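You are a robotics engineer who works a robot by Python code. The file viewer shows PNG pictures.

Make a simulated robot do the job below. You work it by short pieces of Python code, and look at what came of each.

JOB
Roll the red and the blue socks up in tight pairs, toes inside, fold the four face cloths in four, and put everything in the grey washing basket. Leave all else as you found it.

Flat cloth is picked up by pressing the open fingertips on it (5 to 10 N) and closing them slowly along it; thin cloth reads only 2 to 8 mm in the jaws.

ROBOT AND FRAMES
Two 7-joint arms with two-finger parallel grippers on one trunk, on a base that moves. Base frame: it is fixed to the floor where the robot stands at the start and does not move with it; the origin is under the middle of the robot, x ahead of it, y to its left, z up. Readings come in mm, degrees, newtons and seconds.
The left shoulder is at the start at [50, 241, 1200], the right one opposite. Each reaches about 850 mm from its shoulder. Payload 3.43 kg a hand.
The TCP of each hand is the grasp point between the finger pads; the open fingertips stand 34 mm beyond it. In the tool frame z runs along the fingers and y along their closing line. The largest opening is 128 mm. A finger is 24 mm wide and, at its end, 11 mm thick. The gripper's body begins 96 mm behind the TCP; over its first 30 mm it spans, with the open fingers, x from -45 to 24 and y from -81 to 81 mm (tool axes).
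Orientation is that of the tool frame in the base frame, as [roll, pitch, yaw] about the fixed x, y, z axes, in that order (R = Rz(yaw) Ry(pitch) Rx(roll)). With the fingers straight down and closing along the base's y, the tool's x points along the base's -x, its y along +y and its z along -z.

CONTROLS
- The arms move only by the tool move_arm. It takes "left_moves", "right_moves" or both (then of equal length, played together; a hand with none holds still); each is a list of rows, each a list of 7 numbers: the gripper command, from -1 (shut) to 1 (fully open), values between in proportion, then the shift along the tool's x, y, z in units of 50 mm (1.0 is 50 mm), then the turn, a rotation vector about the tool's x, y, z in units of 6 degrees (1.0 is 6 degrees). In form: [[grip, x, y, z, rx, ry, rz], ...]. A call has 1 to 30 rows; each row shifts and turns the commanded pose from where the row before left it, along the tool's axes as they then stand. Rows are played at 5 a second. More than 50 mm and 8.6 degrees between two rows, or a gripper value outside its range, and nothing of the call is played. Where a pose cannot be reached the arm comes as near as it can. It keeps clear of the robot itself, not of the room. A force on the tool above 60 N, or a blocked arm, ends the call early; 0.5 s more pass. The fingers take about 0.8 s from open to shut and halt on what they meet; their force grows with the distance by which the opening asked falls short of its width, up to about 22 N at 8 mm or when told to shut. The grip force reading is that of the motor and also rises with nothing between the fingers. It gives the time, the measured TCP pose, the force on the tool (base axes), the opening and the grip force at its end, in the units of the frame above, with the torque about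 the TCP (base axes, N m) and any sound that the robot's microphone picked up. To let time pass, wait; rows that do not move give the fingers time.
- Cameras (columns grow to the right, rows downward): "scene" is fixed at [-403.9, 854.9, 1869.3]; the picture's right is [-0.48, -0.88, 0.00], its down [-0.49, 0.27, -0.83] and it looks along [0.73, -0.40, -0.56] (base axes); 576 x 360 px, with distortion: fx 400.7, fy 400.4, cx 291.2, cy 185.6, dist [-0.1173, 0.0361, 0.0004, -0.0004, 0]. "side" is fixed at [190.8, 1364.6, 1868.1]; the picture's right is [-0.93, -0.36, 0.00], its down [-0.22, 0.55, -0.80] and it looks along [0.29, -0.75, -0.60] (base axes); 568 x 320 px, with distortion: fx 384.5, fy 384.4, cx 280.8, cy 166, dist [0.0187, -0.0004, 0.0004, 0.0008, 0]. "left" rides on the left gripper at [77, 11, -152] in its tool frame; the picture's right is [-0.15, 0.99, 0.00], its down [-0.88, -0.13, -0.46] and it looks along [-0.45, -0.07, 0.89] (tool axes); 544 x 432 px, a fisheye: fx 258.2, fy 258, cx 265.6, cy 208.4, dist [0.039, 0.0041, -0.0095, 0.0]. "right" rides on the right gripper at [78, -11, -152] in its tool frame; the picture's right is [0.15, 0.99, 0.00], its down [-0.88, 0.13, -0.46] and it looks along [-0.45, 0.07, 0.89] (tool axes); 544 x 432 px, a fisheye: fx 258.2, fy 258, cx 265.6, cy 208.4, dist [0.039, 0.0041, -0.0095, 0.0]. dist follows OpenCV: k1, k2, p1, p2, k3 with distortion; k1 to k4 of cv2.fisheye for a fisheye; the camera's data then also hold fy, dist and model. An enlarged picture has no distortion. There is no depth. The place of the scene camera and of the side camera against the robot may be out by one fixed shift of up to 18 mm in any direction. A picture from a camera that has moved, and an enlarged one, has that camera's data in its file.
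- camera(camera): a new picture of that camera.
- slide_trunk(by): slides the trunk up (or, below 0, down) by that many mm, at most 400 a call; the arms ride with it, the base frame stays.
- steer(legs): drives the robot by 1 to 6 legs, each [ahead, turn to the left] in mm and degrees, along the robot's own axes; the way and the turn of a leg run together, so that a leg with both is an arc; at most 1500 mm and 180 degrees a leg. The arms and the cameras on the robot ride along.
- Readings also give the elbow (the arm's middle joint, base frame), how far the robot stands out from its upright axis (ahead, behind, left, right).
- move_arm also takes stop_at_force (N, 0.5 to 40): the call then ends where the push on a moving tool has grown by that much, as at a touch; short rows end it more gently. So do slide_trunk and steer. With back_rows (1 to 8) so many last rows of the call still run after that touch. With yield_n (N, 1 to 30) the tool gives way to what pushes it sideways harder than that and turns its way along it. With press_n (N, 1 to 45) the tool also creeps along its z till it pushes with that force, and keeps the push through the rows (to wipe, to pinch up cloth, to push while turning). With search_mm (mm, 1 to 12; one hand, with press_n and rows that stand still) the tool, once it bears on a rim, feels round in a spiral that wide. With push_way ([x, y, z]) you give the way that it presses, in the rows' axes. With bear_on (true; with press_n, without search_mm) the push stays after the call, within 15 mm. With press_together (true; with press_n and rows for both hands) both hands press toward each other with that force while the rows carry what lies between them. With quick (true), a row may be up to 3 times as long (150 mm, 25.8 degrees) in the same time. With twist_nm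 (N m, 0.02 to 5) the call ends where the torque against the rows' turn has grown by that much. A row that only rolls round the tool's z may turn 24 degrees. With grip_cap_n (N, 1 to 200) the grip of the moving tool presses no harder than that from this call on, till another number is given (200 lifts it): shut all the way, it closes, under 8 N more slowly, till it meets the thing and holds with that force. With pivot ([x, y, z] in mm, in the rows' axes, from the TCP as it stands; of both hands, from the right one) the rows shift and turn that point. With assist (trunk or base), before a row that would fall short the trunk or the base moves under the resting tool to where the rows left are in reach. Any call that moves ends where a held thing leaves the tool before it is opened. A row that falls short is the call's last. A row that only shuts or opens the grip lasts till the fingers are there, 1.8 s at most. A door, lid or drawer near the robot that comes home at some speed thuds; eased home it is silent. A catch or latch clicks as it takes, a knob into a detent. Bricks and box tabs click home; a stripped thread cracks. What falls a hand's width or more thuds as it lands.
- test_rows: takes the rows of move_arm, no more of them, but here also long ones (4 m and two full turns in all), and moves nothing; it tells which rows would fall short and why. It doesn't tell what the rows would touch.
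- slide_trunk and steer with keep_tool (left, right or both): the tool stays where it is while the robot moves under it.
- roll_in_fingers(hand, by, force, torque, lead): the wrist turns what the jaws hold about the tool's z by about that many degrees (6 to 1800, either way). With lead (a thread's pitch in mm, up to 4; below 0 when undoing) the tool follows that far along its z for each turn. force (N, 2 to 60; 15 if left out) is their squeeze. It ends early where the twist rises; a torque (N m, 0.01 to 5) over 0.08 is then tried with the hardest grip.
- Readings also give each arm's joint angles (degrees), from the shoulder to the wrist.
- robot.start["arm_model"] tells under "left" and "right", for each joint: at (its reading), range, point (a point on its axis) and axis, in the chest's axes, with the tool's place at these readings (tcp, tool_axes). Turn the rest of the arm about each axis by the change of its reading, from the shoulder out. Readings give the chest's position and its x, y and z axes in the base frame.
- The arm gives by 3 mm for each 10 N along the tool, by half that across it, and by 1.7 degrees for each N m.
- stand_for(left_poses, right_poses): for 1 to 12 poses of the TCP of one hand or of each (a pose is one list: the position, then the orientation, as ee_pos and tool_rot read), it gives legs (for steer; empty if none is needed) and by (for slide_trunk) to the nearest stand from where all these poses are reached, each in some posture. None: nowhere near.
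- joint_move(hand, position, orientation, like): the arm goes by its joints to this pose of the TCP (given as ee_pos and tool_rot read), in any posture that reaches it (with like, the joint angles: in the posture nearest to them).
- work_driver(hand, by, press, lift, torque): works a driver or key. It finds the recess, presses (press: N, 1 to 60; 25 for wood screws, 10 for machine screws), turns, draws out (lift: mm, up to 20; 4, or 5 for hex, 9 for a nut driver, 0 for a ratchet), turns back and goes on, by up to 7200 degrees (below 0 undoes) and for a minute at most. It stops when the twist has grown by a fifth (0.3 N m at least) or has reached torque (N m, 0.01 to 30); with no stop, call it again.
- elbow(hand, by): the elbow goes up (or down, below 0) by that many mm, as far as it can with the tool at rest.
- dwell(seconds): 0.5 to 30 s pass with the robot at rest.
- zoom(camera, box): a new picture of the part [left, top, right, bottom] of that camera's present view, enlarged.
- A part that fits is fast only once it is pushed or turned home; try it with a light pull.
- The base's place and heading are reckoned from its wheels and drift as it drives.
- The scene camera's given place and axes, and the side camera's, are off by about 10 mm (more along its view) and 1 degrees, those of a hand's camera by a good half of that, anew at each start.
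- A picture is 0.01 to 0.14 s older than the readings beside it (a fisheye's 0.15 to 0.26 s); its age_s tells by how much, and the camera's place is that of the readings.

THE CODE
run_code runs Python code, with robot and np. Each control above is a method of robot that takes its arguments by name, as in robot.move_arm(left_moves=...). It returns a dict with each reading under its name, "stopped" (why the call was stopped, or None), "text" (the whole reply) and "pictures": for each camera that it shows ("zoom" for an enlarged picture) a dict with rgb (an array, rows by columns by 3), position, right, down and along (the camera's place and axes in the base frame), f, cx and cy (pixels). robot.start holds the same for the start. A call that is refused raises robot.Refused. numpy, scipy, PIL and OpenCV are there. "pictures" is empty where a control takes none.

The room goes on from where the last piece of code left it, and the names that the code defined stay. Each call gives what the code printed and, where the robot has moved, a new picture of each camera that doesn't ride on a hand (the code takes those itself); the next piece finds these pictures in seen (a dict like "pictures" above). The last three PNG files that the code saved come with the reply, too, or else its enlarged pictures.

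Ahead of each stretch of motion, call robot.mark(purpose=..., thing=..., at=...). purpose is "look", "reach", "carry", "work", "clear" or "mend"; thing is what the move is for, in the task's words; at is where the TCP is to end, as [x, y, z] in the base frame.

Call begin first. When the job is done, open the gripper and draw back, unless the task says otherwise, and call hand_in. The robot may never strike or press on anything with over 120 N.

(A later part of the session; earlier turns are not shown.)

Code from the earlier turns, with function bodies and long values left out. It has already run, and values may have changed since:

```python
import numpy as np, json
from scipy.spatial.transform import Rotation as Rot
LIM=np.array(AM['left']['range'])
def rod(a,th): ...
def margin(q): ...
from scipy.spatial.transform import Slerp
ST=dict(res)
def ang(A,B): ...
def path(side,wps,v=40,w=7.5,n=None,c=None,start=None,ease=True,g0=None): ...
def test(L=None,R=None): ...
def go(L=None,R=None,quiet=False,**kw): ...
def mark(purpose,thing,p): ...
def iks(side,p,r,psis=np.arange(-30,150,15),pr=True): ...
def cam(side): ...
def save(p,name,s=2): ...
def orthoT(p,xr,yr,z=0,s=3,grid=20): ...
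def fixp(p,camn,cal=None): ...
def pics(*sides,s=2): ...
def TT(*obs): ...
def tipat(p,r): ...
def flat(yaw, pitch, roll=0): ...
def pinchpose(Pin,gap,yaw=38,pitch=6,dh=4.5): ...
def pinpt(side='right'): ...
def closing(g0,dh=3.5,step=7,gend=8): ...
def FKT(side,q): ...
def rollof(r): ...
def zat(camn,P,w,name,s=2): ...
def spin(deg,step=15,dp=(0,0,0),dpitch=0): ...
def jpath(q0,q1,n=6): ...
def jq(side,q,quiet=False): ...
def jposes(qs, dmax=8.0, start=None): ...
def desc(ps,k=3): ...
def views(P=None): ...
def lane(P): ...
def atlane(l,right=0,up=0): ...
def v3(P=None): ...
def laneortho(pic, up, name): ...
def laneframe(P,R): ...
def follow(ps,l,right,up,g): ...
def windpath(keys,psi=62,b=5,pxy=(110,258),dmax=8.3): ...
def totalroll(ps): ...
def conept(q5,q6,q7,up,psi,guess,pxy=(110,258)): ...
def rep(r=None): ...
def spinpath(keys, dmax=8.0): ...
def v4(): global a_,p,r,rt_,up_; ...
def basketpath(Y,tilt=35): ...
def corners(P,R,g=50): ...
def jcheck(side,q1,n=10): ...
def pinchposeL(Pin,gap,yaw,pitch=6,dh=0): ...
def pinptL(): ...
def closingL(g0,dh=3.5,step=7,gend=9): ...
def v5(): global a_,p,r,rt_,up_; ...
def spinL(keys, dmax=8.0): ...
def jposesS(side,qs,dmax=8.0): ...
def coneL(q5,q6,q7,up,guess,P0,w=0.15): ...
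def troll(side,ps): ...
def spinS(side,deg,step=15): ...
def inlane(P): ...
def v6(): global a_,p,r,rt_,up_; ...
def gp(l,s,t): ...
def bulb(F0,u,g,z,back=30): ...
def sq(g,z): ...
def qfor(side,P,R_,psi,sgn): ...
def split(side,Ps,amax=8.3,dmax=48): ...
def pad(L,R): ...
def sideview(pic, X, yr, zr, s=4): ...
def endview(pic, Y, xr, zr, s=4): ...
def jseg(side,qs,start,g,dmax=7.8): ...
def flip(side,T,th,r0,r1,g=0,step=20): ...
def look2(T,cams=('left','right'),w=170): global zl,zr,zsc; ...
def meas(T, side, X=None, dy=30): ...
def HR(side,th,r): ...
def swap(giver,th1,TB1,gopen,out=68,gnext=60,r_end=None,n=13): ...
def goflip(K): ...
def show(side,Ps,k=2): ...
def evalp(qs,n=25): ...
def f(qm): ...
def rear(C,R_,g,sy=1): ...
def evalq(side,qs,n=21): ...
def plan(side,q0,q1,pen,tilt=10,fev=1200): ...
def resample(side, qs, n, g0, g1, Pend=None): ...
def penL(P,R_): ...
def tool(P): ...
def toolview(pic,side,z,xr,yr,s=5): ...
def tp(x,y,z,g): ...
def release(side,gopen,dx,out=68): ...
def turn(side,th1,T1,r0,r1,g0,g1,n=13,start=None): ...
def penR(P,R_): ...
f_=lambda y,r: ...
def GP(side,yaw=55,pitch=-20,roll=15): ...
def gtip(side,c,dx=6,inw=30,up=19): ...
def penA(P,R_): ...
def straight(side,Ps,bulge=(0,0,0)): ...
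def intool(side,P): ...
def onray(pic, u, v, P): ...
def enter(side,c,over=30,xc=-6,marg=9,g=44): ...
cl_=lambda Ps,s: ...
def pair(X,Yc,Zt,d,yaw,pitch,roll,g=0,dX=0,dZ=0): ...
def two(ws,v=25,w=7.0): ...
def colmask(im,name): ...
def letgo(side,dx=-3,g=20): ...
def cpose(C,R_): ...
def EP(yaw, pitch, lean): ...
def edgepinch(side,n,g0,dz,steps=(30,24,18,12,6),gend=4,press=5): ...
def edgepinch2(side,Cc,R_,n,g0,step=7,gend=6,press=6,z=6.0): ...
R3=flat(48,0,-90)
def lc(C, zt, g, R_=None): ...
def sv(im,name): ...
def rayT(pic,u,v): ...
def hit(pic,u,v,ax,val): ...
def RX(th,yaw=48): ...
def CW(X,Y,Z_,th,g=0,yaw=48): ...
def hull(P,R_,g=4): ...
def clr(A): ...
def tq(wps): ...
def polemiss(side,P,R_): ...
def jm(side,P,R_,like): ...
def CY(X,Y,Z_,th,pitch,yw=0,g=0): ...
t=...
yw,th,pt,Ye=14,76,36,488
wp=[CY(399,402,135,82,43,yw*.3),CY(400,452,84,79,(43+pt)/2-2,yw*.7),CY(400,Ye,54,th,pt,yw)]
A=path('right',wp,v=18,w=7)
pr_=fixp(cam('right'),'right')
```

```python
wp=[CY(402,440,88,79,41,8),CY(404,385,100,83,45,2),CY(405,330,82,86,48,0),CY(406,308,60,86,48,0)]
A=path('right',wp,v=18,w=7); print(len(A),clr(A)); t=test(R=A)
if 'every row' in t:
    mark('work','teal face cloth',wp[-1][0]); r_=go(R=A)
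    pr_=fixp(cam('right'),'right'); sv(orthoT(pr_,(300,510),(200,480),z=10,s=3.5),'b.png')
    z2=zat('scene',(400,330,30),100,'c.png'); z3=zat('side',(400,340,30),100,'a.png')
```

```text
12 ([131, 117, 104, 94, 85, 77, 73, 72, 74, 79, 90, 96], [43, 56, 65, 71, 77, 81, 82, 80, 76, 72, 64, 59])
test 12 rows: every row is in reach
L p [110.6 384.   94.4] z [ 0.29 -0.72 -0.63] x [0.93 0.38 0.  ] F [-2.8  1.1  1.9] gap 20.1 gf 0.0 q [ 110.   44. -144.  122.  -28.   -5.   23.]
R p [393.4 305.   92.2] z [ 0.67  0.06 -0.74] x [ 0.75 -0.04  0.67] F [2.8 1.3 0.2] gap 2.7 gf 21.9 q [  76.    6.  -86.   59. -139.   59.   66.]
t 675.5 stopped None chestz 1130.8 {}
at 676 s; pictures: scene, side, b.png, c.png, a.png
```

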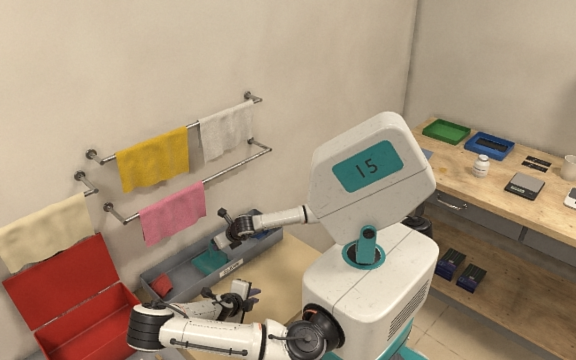

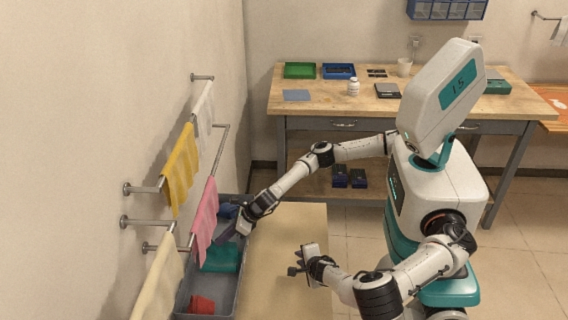

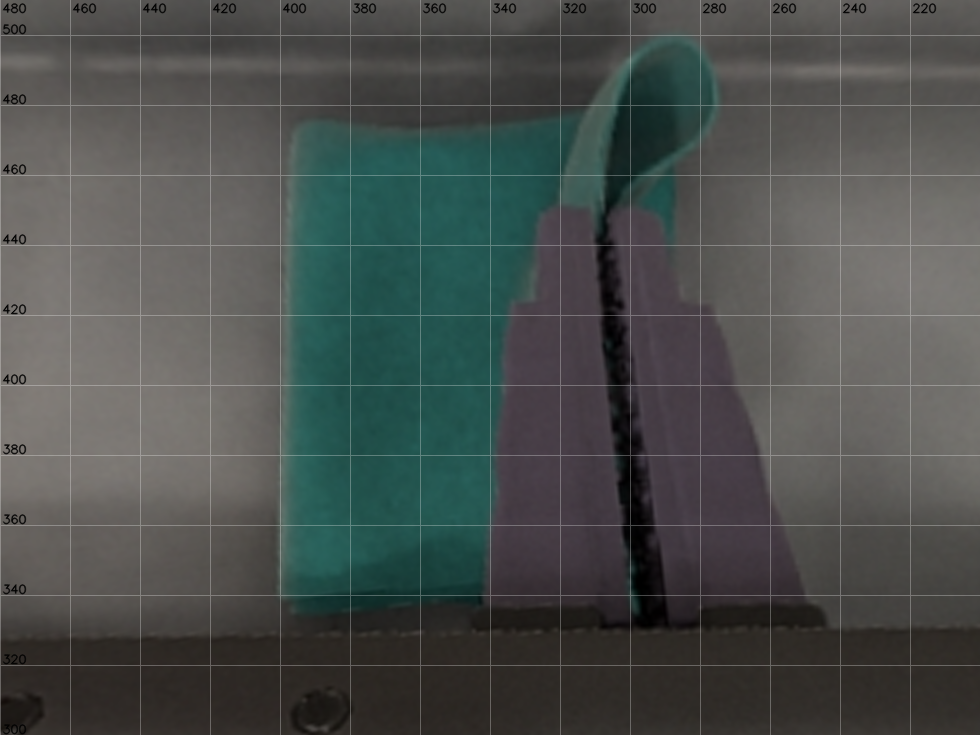

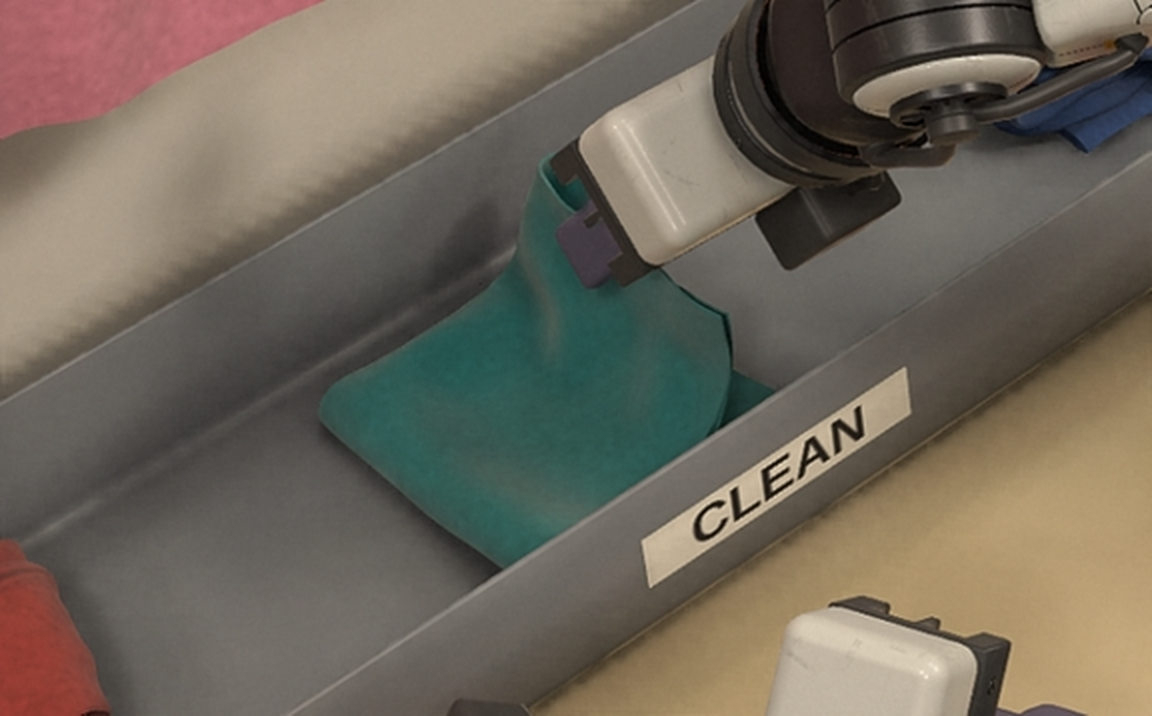

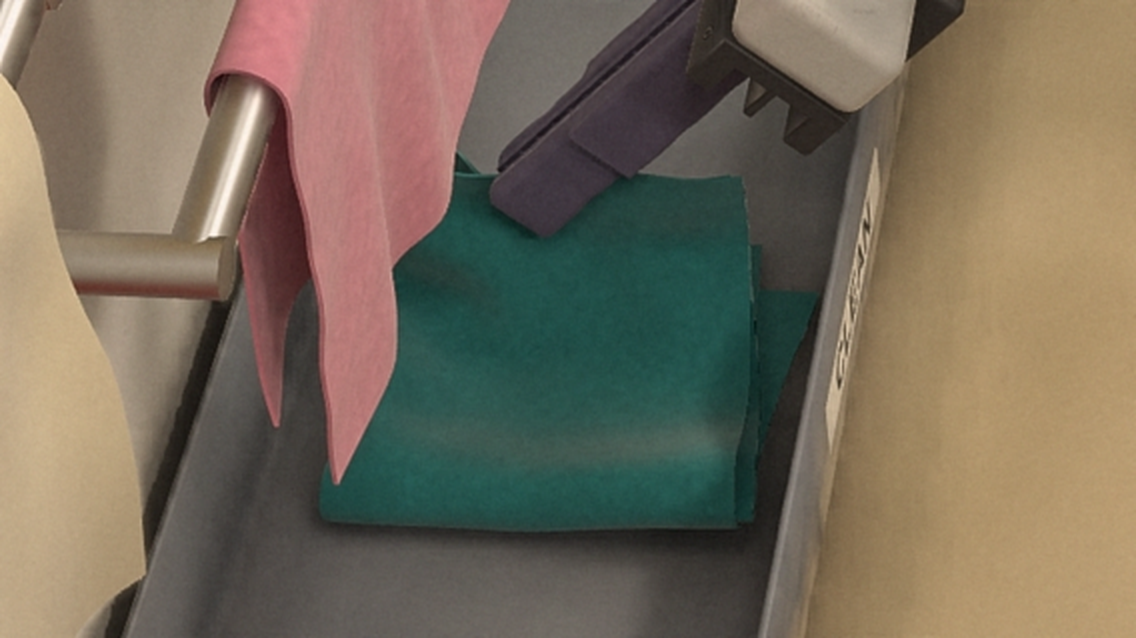

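```python
def release(X,Y,Z_,th=80,pitch=48,g=30):
    w=CY(X,Y,Z_,th,pitch); P_,R_,_=w; y=R_[:,1]*np.sign(-R_[1,1])   # toward -Y
    A=[(P_+y*1,R_,0),(P_+y*7,R_,16),(P_+y*(g/2-1),R_,g),(P_+y*(g/2)+[0,0,2],R_,g)]
    A+=[(P_+y*(g/2+dy)+np.array([-dx,0,dz]),R_,g) for dx,dy,dz in((1,1,7),(4,3,18),(10,5,36),(20,6,58),(26,6,70))]
    return w,A
w,B=release(405,303,26)
A=path('right',[CY(405,304,40,82,48),w],v=12,w=7)+B; print(clr(A)[1]); t=test(R=A)
if 'every row' in t:
    mark('work','teal face cloth',w[0]); n=len(A)-len(B); r_=go(R=A[:n],quiet=True)
    mark('clear','teal face cloth',B[-1][0]); r_=go(R=B)
    pr_=fixp(cam('right'),'right'); sv(orthoT(pr_,(300,510),(200,480),z=12,s=3.5),'b.png')
    z2=zat('scene',(400,330,30),100,'c.png'); z3=zat('side',(400,340,30),100,'a.png')
```

```text
[55, 46, 38, 33, 33, 32, 30, 32, 34, 39, 47, 54, 59]
test 13 rows: every row is in reach
L p [110.5 384.   94.4] z [ 0.29 -0.72 -0.63] x [0.93 0.38 0.  ] F [-2.5  0.8  1.7] gap 20.1 gf 0.0 q [ 110.   44. -144.  122.  -28.   -5.   22.]
R p [364.5 276.  125. ] z [ 0.67  0.13 -0.73] x [ 0.74 -0.12  0.66] F [ 2.9  0.  -0.8] gap 29.6 gf 0.0 q [  76.   18.  -84.   77. -138.   62.   72.]
t 679.2 stopped None chestz 1132.1 {}
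at 679 s; pictures: scene, side, b.png, c.png, a.png
```

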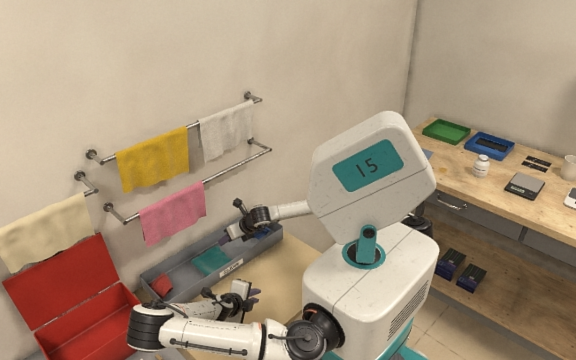

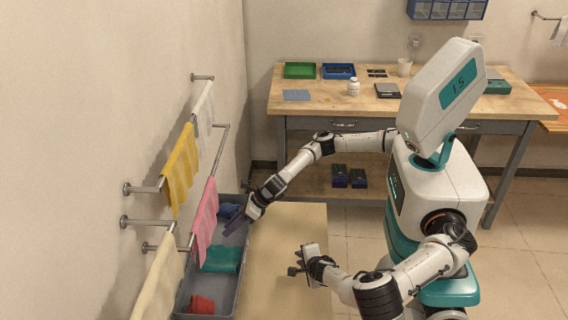

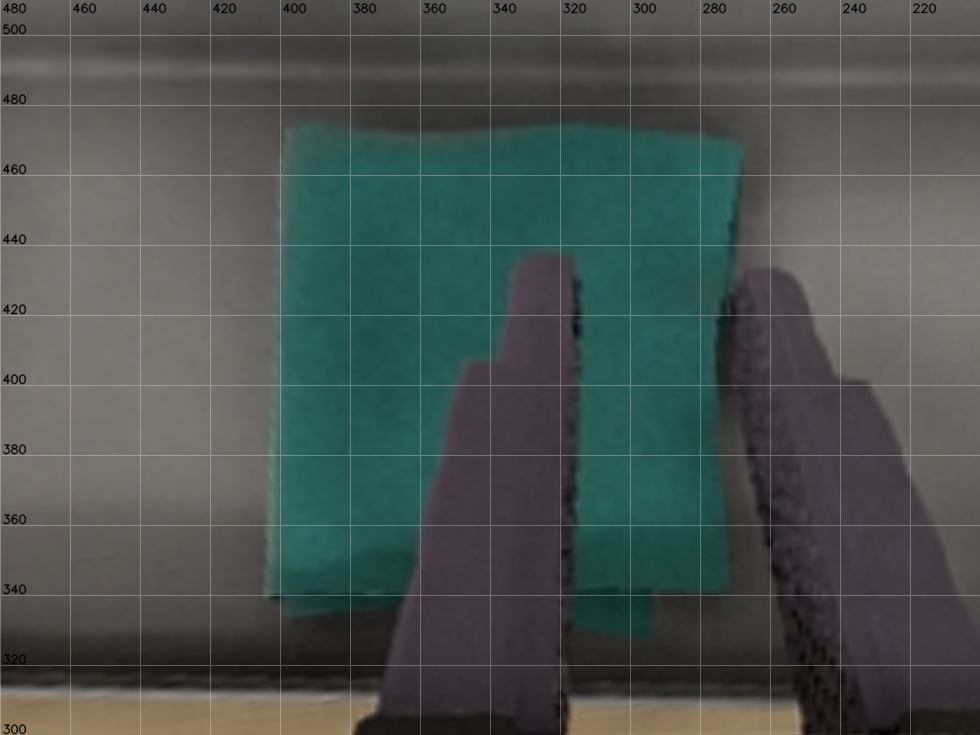

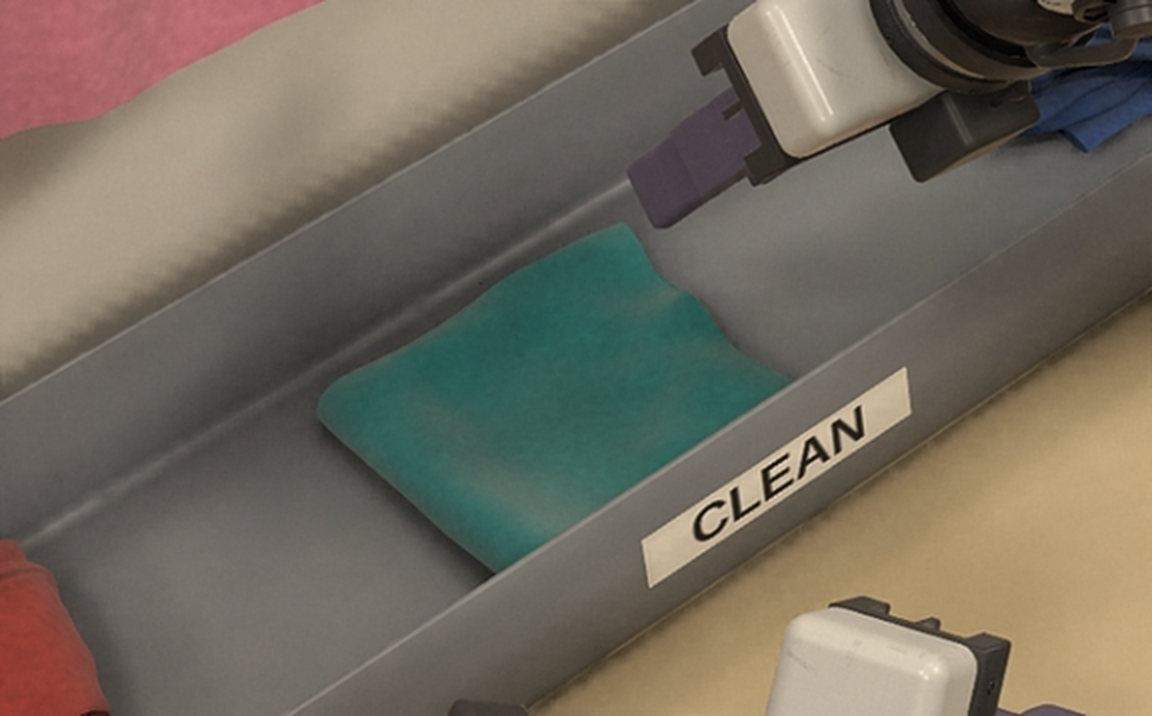

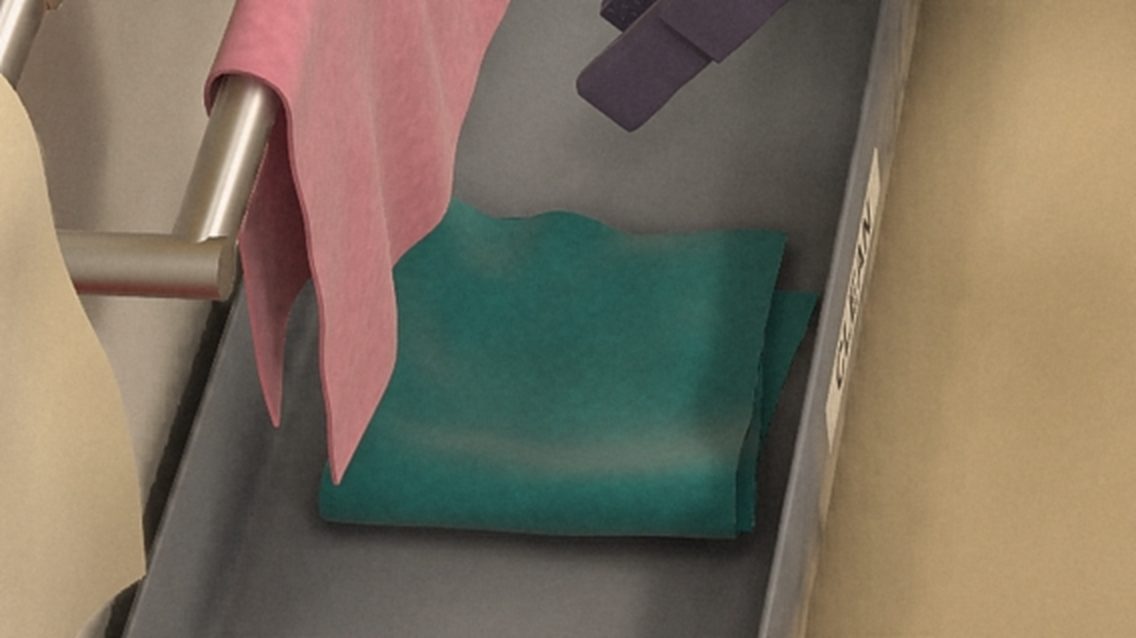

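```python
def jac(side,q):
    P,R_,_=FKT(side,q); J=np.zeros((6,7))
    for i in range(7):
        d=np.array(q,float); d[i]+=.01; P2,R2,_=FKT(side,d)
        J[:3,i]=(P2-P)/1000/np.radians(.01); J[3:,i]=Rot.from_matrix(R2@R_.T).as_rotvec()/np.radians(.01)
    return P,R_,J
def simq(side,q0,A,sub=3,lam=0.01,wr=0.3,Wj=np.ones(7)):
    q=np.array(q0,float); out=[]; Pp,Rp,_=FKT(side,q)
    for P1,R1,_ in A:
        sl=Slerp([0,1],Rot.from_matrix([Rp,R1]))
        for t in np.linspace(0,1,sub+1)[1:]:
            Pt=Pp+(P1-Pp)*t; Rt=sl(t).as_matrix()
            for it in range(2):
                P,R_,J=jac(side,q); e=np.r_[(Pt-P)/1000,wr*Rot.from_matrix(Rt@R_.T).as_rotvec()]; J[3:]*=wr; Jw=J*Wj
                dq=Wj*(Jw.T@np.linalg.solve(Jw@Jw.T+lam**2*np.eye(6),e)); q=np.clip(q+np.degrees(dq),LIM[:,0],LIM[:,1])
        out.append(q.copy()); Pp,Rp=P1,R1
    return np.array(out)
st=(np.array([158.5,-51.2,15.9]),R3)
A1=path('right',[CW(172,-6,70,22),CW(172,40,152,52),CW(174,110,220,77),CW(190,158,272,88),CW(225,168,305,90)],v=24,w=7,start=st)
print(simq('right',[24,66,-72,65,27,65,-57],A1)[::3].round(), 'seen [-41 143 61 117 -97 66 80]')
st=CW(192,88,304,50)[:2]
A2=path('right',[CW(235,135,314,70,0,46),CW(305,170,319,90,0,44),CW(372,176,318,90,0,42),CW(398,176,300,90,0,44),CW(408,172,254,90,0,46)],v=20,start=st)
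print(simq('right',[52,79,-30,125,-91,57,61],A2)[-1].round(),'seen [84 24 -66 77 -134 80 47]')
st=(np.array([160.4,-17.8,89.5]),flat(0,58,0))
A3=path('right',[(np.array([120.4,-62.7,18.4]),R3,50)],start=st)
print(simq('right',[39,75,-52,124,-130,66,51],A3)[-1].round(),'seen [20 71 -74 70 32 68 -62]')
```

```text
[[ 25.  69. -72.  70.  26.  61. -58.]
 [ 31.  86. -70.  97.  18.  34. -60.]
 [ 24.  96. -49. 119. -40.  12.  -5.]
 [-20. 146. -13. 132. -61. -19.  42.]
 [-14. 147.   1. 136. -11. -12.  11.]
 [ -6. 147.   8. 130.  24.   1. -11.]
 [ -9. 147.   9. 119. -12.   9.  25.]] seen [-41 143 61 117 -97 66 80]
[  84.   24.  -65.   77. -134.   81.   47.] seen [84 24 -66 77 -134 80 47]
[ 12.  69. -61.  69.  25.  67. -58.] seen [20 71 -74 70 32 68 -62]
at 679 s; pictures: none, as the robot has not moved
```

```python
cLp,cRp=np.array([393,573,257.]),np.array([381,345,257.])
RL,RR=GP('left'),GP('right')
SL=tipat(gtip('left',cLp)-62*RL[:,2],RL); SR=tipat(gtip('right',cRp)-62*RR[:,2],RR)
iks('left',SL,RL,[0,30,45,60,75,90]); iks('right',SR,RR,[0,30,45,60,75,90])
print(ST['left_joint angles'],ST['right_joint angles'])
z2=zat('scene',(380,560,220),260,'c.png'); z3=zat('side',(380,600,200),260,'a.png'); pr_=fixp(cam('right'),'right'); save(pr_,'b.png')
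```

```text
left [347.26 616.9  243.17]
    0 [ 42.  21.  12.  45. 117. -79. 102.] elb [-54. 675. 178.] m 36
    0 [ 42.  21.  12.  45. -63.  79. -78.] elb [-54. 675. 178.] m 36
    30 [ 43.  32. -16.  45. 147. -71.  94.] elb [-68. 720. 196.] m 17
    30 [ 43.  32. -16.  45. -33.  71. -86.] elb [-68. 720. 196.] m 43
    45 [ 46.  38. -31.  45. 163. -68.  88.] elb [-70. 739. 213.] m 1
    45 [ 46.  38. -31.  45. -17.  68. -92.] elb [-70. 739. 213.] m 43
    60 [ 50.  42. -48.  45.  -1.  67. -98.] elb [-69. 754. 233.] m 43
    75 [  57.   45.  -67.   45.   15.   68. -104.] elb [-64. 764. 256.] m 43
    90 [  64.   46.  -86.   45. -149.  -70.   70.] elb [-55. 769. 279.] m 15
    90 [  64.   46.  -86.   45.   31.   70. -110.] elb [-55. 769. 279.] m 43
right [335.26 301.1  243.17]
    0 [ 30.  -3.  -3.  73. 105. -49. 104.] elb [-88.  96. 118.] m 20
    0 [ 30.  -3.  -3.  73. -75.  49. -76.] elb [-88.  96. 118.] m 20
    30 [ 34.  13. -28.  73. 140. -34.  90.] elb [-72.  14. 136.] m 24
    30 [ 34.  13. -28.  73. -40.  34. -90.] elb [-72.  14. 136.] m 36
    45 [  40.   20.  -42.   73.  -15.   29. -106.] elb [-59. -19. 159.] m 43
    60 [  47.   26.  -57.   73.   13.   29. -124.] elb [-42. -45. 189.] m 48
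    75 [  56.   30.  -73.   73. -142.  -33.   40.] elb [-24. -61. 225.] m 22
    75 [  56.   30.  -73.   73.   38.   33. -140.] elb [-24. -61. 225.] m 32
    90 [  66.   31.  -91.   73. -122.  -40.   30.] elb [ -6. -66. 263.] m 42
    90 [  66.   31.  -91.   73.   58.   40. -150.] elb [ -6. -66. 263.] m 22
[109.8, 44.1, -143.5, 121.9, -27.7, -5.1, 22.5] [76.2, 18.2, -83.8, 77.3, -138.4, 61.9, 72.2]
at 679 s; pictures: c.png, a.png, b.png
```

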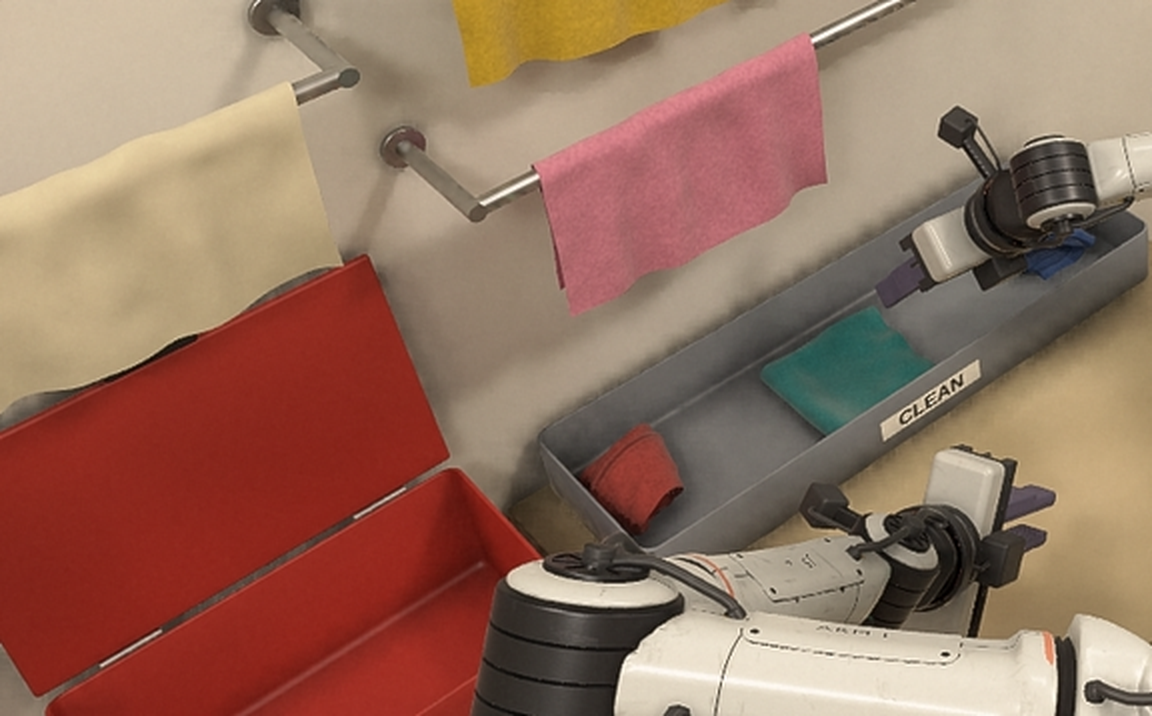

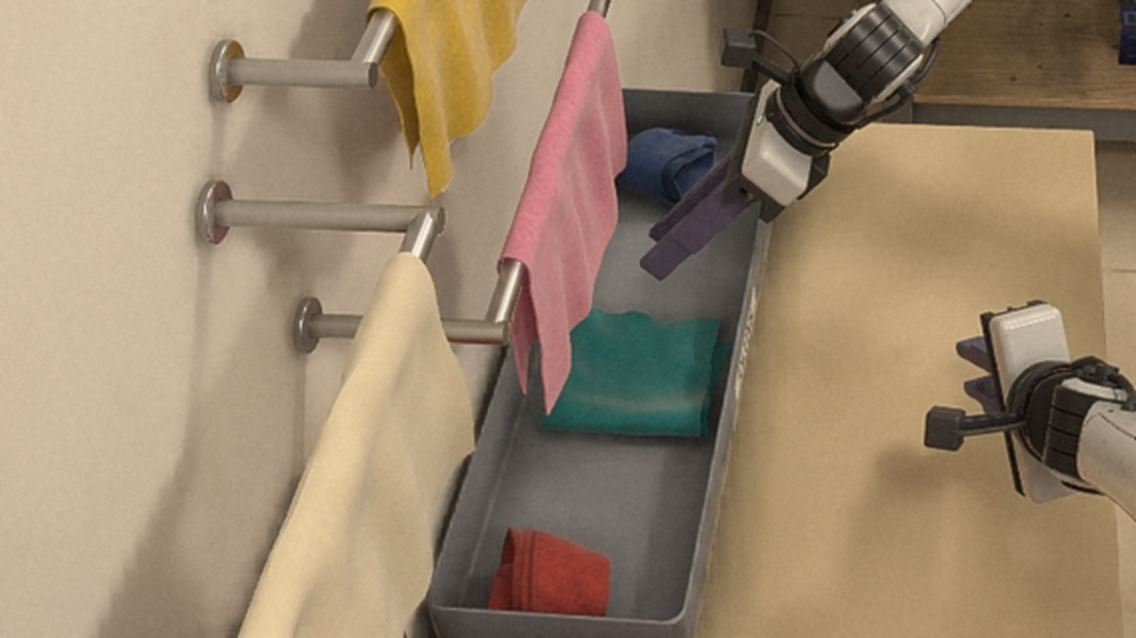

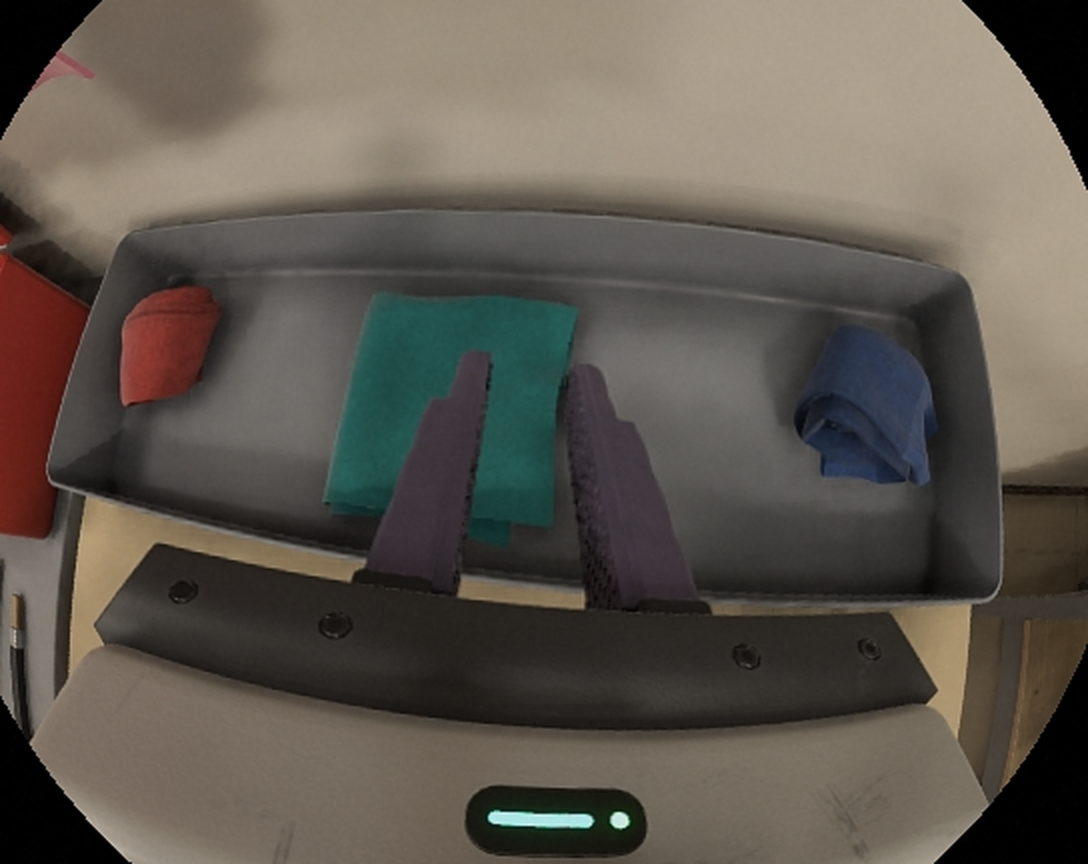

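```python
z2=zat('scene',(330,780,100),240,'c.png'); z3=zat('side',(330,780,100),260,'a.png'); save(cam('scene'),'b.png')
```

```text
at 679 s; pictures: c.png, a.png, b.png
```

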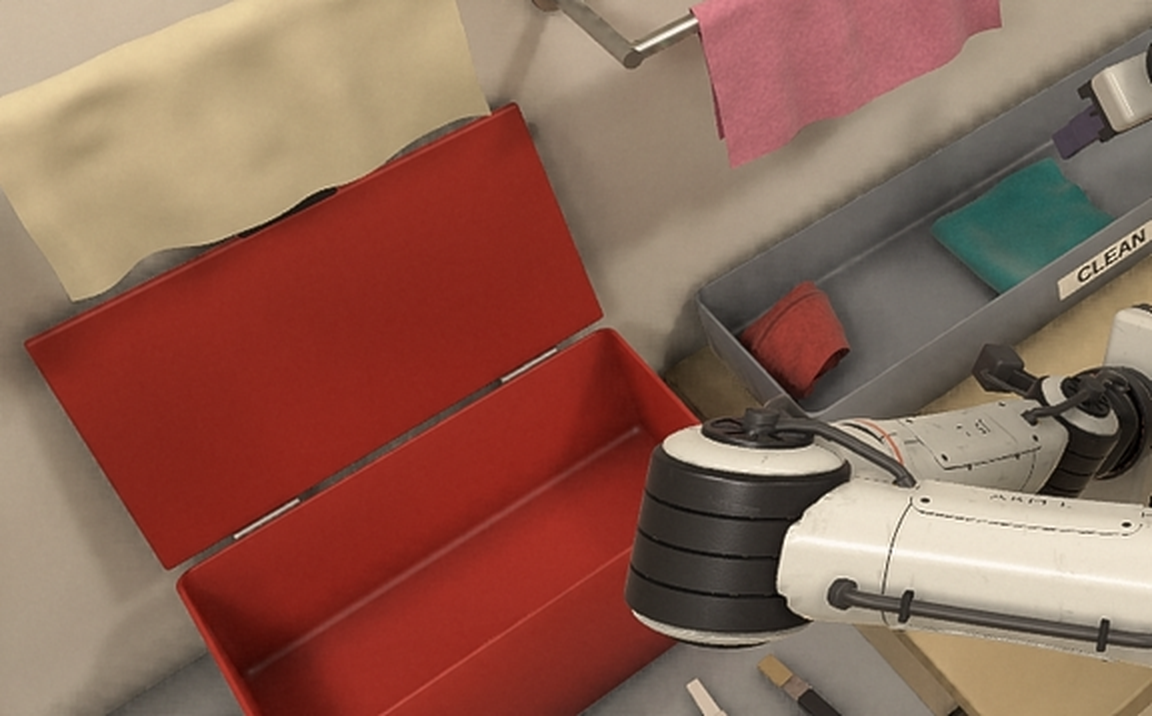

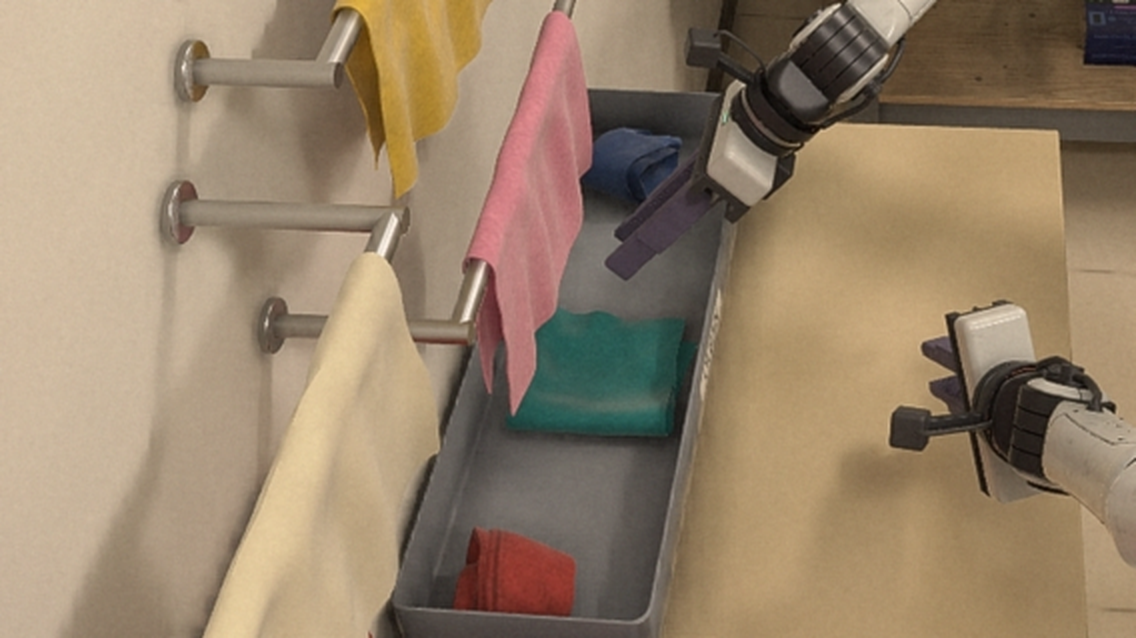

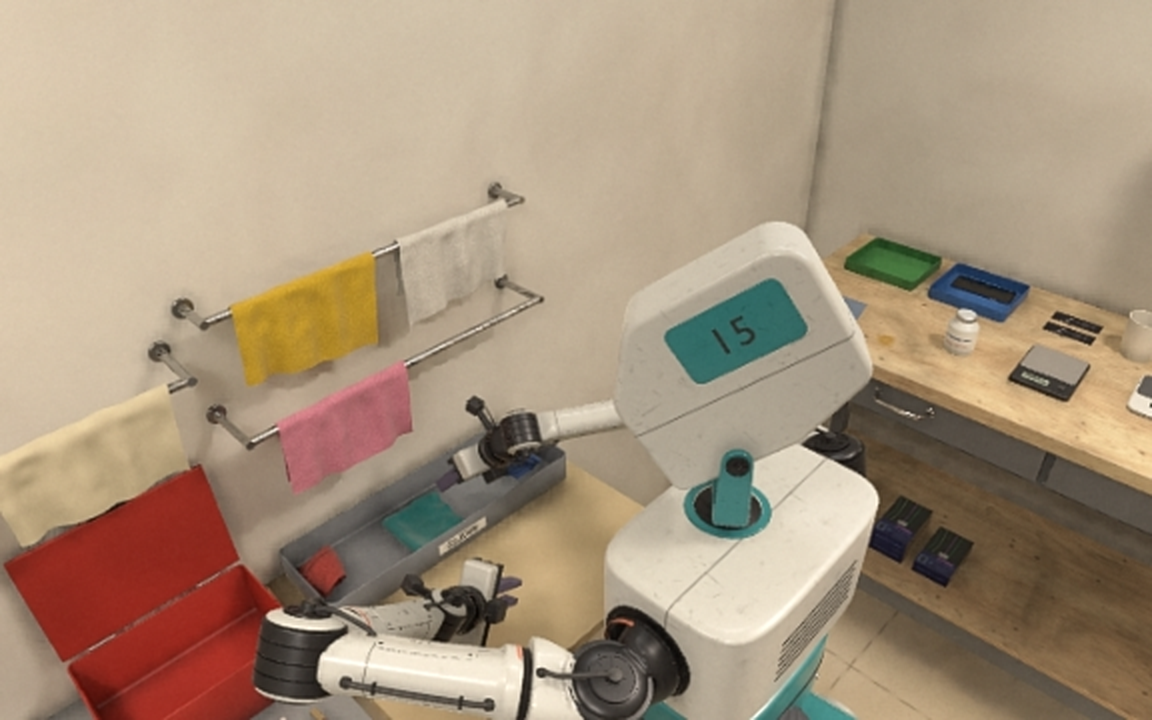

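```python
zr=zat('right',(400,700,80),150,'a.png')
for Zz in (100,120,140,160,180):
    print(Zz,'back right',hit(z2,608,328,2,Zz),'back left',hit(z2,178,582,2,Zz),'front edge',hit(z2,630,553,2,Zz),hit(z2,385,712,2,Zz))
print('lid top right', [hit(z2,515,103,0,x) for x in (480,500)])
print('cream FR corner',[hit(z2,490,115,0,x) for x in (390,410)])
```

```text
100 back right [477.  668.8 100. ] back left [477.4 969.7 100. ] front edge [276.9 751.9 100. ] [281.5 910.9 100. ]
120 back right [455.9 673.6 120. ] back left [456.3 968.7 120. ] front edge [259.7 755.1 120. ] [264.2 911.  120. ]
140 back right [434.8 678.5 140. ] back left [435.2 967.6 140. ] front edge [242.5 758.4 140. ] [246.9 911.1 140. ]
160 back right [413.7 683.3 160. ] back left [414.1 966.6 160. ] front edge [225.3 761.6 160. ] [229.7 911.2 160. ]
180 back right [392.6 688.2 180. ] back left [393.  965.6 180. ] front edge [208.2 764.8 180. ] [212.4 911.3 180. ]
lid top right [array([480. , 672.1, 327.4]), array([500. , 667.6, 312.7])]
cream FR corner [array([390. , 708.5, 393.8]), array([410. , 704.3, 379.1])]
at 679 s; pictures: a.png
```

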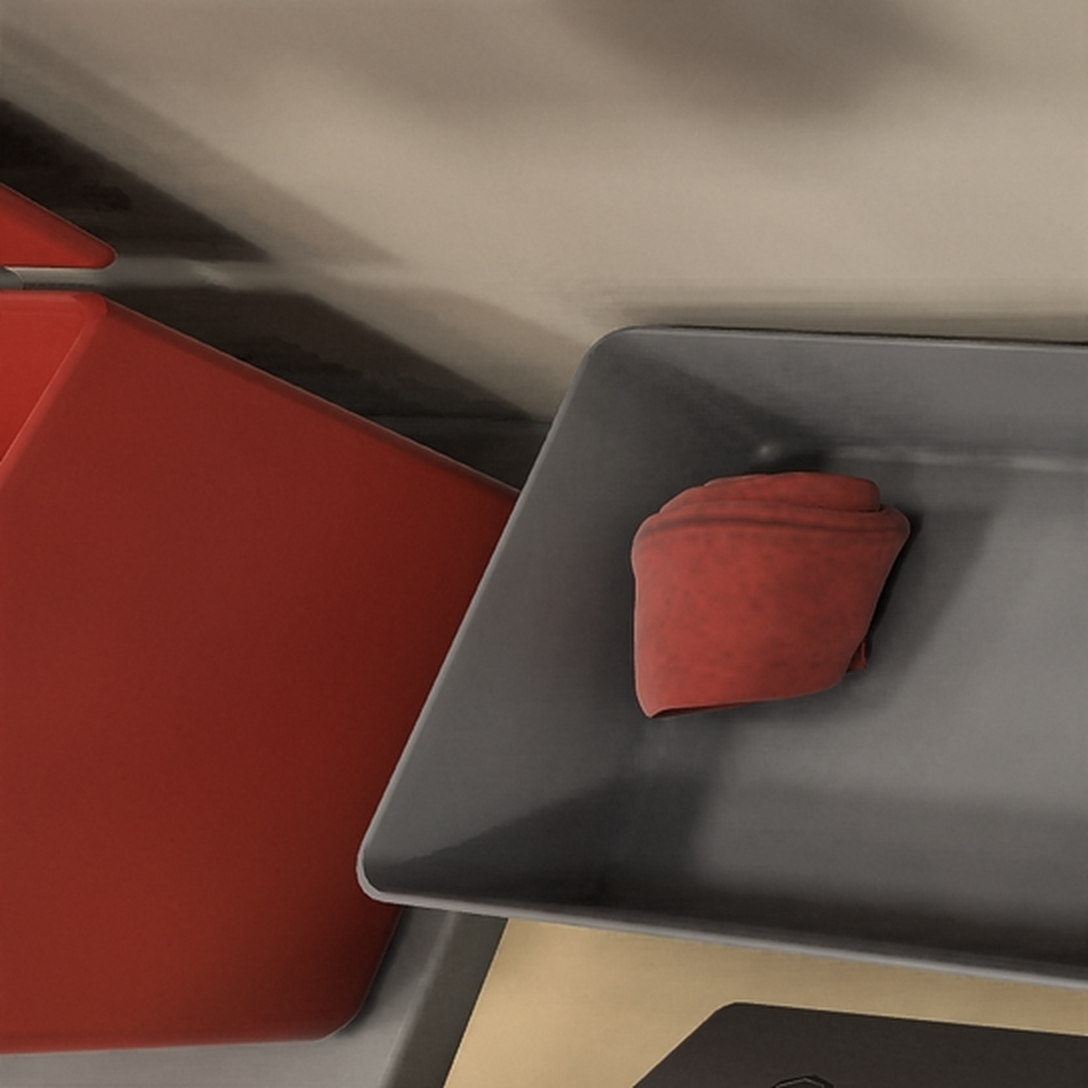

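```python
print(TT((zr,102,297),(z2,608,328))); print([hit(zr,345,1030,1,y) for y in (665,675,685)])
```

```text
(array([464. , 672.1, 114.5]), [1.5, 1.5])
[array([271.4, 665. ,   6.9]), array([270.1, 675. ,  -0. ]), array([268.8, 685. ,  -6.9])]
at 679 s; pictures: none, as the robot has not moved
```

```python
def seqfold(side,c,Yc0,Yc1,pit=-20):
    R_=GP(side,55,pit,15); t=gtip(side,c); k=0 if side=='left' else 1
    W_=[(tipat(t,R_),R_,0)]
    ws=[pair(350,Yc0,271,179,58,-14,26),pair(280,Yc0+(Yc1-Yc0)*.2,288,180,65,3,65),pair(215,Yc0+(Yc1-Yc0)*.6,318,181,70,18,100),pair(165,Yc1,335,182,72,26,120),
        pair(122,Yc1,290,185,72,27,120),pair(108,Yc1,250,187,72,28,120),pair(150,Yc1,212,188,72,29,118),pair(212,Yc1,160,188,71,31,114),pair(272,Yc1,110,188,70,33,110),
        pair(243,Yc1,100,188,70,34,105),pair(200,Yc1,78,188,69,36,98),pair(165,Yc1,48,188,68,38,92),pair(145,Yc1,19,188,68,39,90)]
    return W_+[w[k] for w in ws]
def runsim(side,q0,wps,every=1,v=30):
    q=np.array(q0,float); out=[]
    for w in wps:
        P_,R_,_=FKT(side,q); A=path(side,[w],v=v,start=(P_,R_),ease=False); Q=simq(side,q,A,sub=1); q=Q[-1]; P2,R2,pts=FKT(side,q)
        print('  ',(w[0]+34*w[1][:,2]).round(),q.round(),'elb',pts[3].round(),'m',round(min(margin(x) for x in Q)),'q2max',round(Q[:,1].max()),'err',round(np.linalg.norm(P2-w[0])),round(ang(R2,w[1])))
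    return q
RL=GP('left',55,-16,15); SL=tipat(gtip('left',cLp)-62*RL[:,2],RL)
print('R'); qR=runsim('right',ST['right_joint angles'],[(SR,RR,44)]+seqfold('right',cRp,455,91))
print('L'); qL=runsim('left',ST['left_joint angles'],[(SL,RL,44)]+seqfold('left',cLp,455,91,-16))
```

```text
R
   [354. 327. 255.] [  48.   27.  -59.   73. -164.  -29.   54.] elb [-41. -47. 193.] m 0 q2max 34 err 1 1
   [387. 375. 276.] [  55.   17.  -61.   62. -164.  -29.   55.] elb [ -7.   0. 210.] m 0 q2max 24 err 0 0
   [350. 366. 271.] [  57.   28.  -68.   76. -160.  -22.   68.] elb [-17. -51. 227.] m 2 q2max 28 err 0 0
   [280. 292. 288.] [  91.   51. -105.   98. -150.  -21.  121.] elb [ -46. -152.  376.] m 6 q2max 51 err 0 0
   [215. 146. 318.] [ 143.   61. -147.  101. -164.  -44.  172.] elb [-148. -191.  494.] m 0 q2max 61 err 73 16
   [165.   0. 335.] [  58.  102.  -49.   97. -164.  -60.  172.] elb [-291. -232.  414.] m 0 q2max 102 err 164 55
   [122.  -2. 290.] [ -13.  134.  -26.   97. -152.  -72.  172.] elb [-193. -154.  576.] m 0 q2max 134 err 0 6
   [108.  -2. 250.] [ -15.  133.  -28.  100. -152.  -69.  172.] elb [-187. -159.  568.] m 0 q2max 133 err 0 0
   [150.  -3. 212.] [ -29.  129.  -16.   92. -152.  -66.  171.] elb [-146. -168.  535.] m 0 q2max 131 err 0 0
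   [212.  -3. 160.] [ -51.  131.   -0.   78. -150.  -65.  168.] elb [ -88. -159.  489.] m 2 q2max 131 err 0 0
   [272.  -3. 110.] [ -66.  137.   10.   59. -146.  -68.  166.] elb [ -40. -132.  452.] m 0 q2max 137 err 44 4
   [243.  -3. 100.] [ -66.  134.    8.   68. -148.  -64.  158.] elb [ -51. -145.  447.] m 0 q2max 136 err 1 0
   [200.  -3.  78.] [ -60.  128.    5.   80. -152.  -55.  148.] elb [ -79. -166.  457.] m 3 q2max 131 err 0 0
   [165.  -3.  48.] [ -58.  124.    3.   87. -155.  -48.  139.] elb [ -98. -181.  451.] m 7 q2max 126 err 0 0
   [145.  -3.  19.] [ -62.  122.    4.   89. -156.  -45.  133.] elb [-103. -187.  437.] m 4 q2max 123 err 0 0
L
   [365. 592. 259.] [ 44.  39. -26.  50. -26.  66. -85.] elb [-78. 745. 211.] m 5 q2max 70 err 0 0
   [399. 543. 276.] [ 50.  33. -29.  47. -29.  61. -85.] elb [-48. 718. 218.] m 45 q2max 37 err 0 0
   [350. 544. 271.] [ 42.  41. -29.  62. -26.  58. -71.] elb [-89. 754. 209.] m 53 q2max 41 err 0 0
   [280. 472. 288.] [ 52.  59. -50.  89. -29.  43. -14.] elb [-117.  815.  280.] m 55 q2max 59 err 0 0
   [215. 327. 318.] [ 90.  54. -85. 108. -54.  27.  63.] elb [-65. 798. 378.] m 36 q2max 60 err 0 0
   [165. 182. 335.] [ 121.   28. -111.  109.  -69.   13.  123.] elb [-15. 688. 514.] m 33 q2max 51 err 0 0
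   [122. 184. 290.] [ 141.   14. -138.  119.  -66.  -15.  134.] elb [-57. 621. 602.] m 9 q2max 26 err 0 0
   [108. 184. 250.] [ 141.    7. -143.  122.  -57.  -25.  127.] elb [-53. 584. 606.] m 4 q2max 10 err 0 0
   [150. 185. 212.] [ 131.    7. -145.  113.  -66.  -23.  128.] elb [-18. 584. 569.] m 2 q2max 7 err 0 0
   [212. 185. 160.] [ 119.    5. -145.   97.  -84.  -19.  138.] elb [ 17. 576. 515.] m 2 q2max 7 err 0 0
   [272. 185. 110.] [ 110.   -1. -147.   79. -103.  -23.  155.] elb [ 35. 542. 469.] m 0 q2max 3 err 32 3
   [243. 185. 100.] [ 109.    4. -144.   86.  -98.  -15.  138.] elb [ 38. 568. 461.] m 1 q2max 4 err 0 0
   [200. 185.  78.] [ 107.    7. -140.   95.  -59.  -11.   88.] elb [ 39. 584. 453.] m 7 q2max 10 err 6 1
   [165. 185.  48.] [ 111.   -4. -147.  101.  -47.  -23.   80.] elb [ 33. 529. 472.] m 0 q2max 1 err 27 3
   [145. 185.  19.] [ 108.   -6. -147.  102.  -41.  -27.   73.] elb [ 36. 515. 458.] m 0 q2max -5 err 45 5
at 679 s; pictures: none, as the robot has not moved
```

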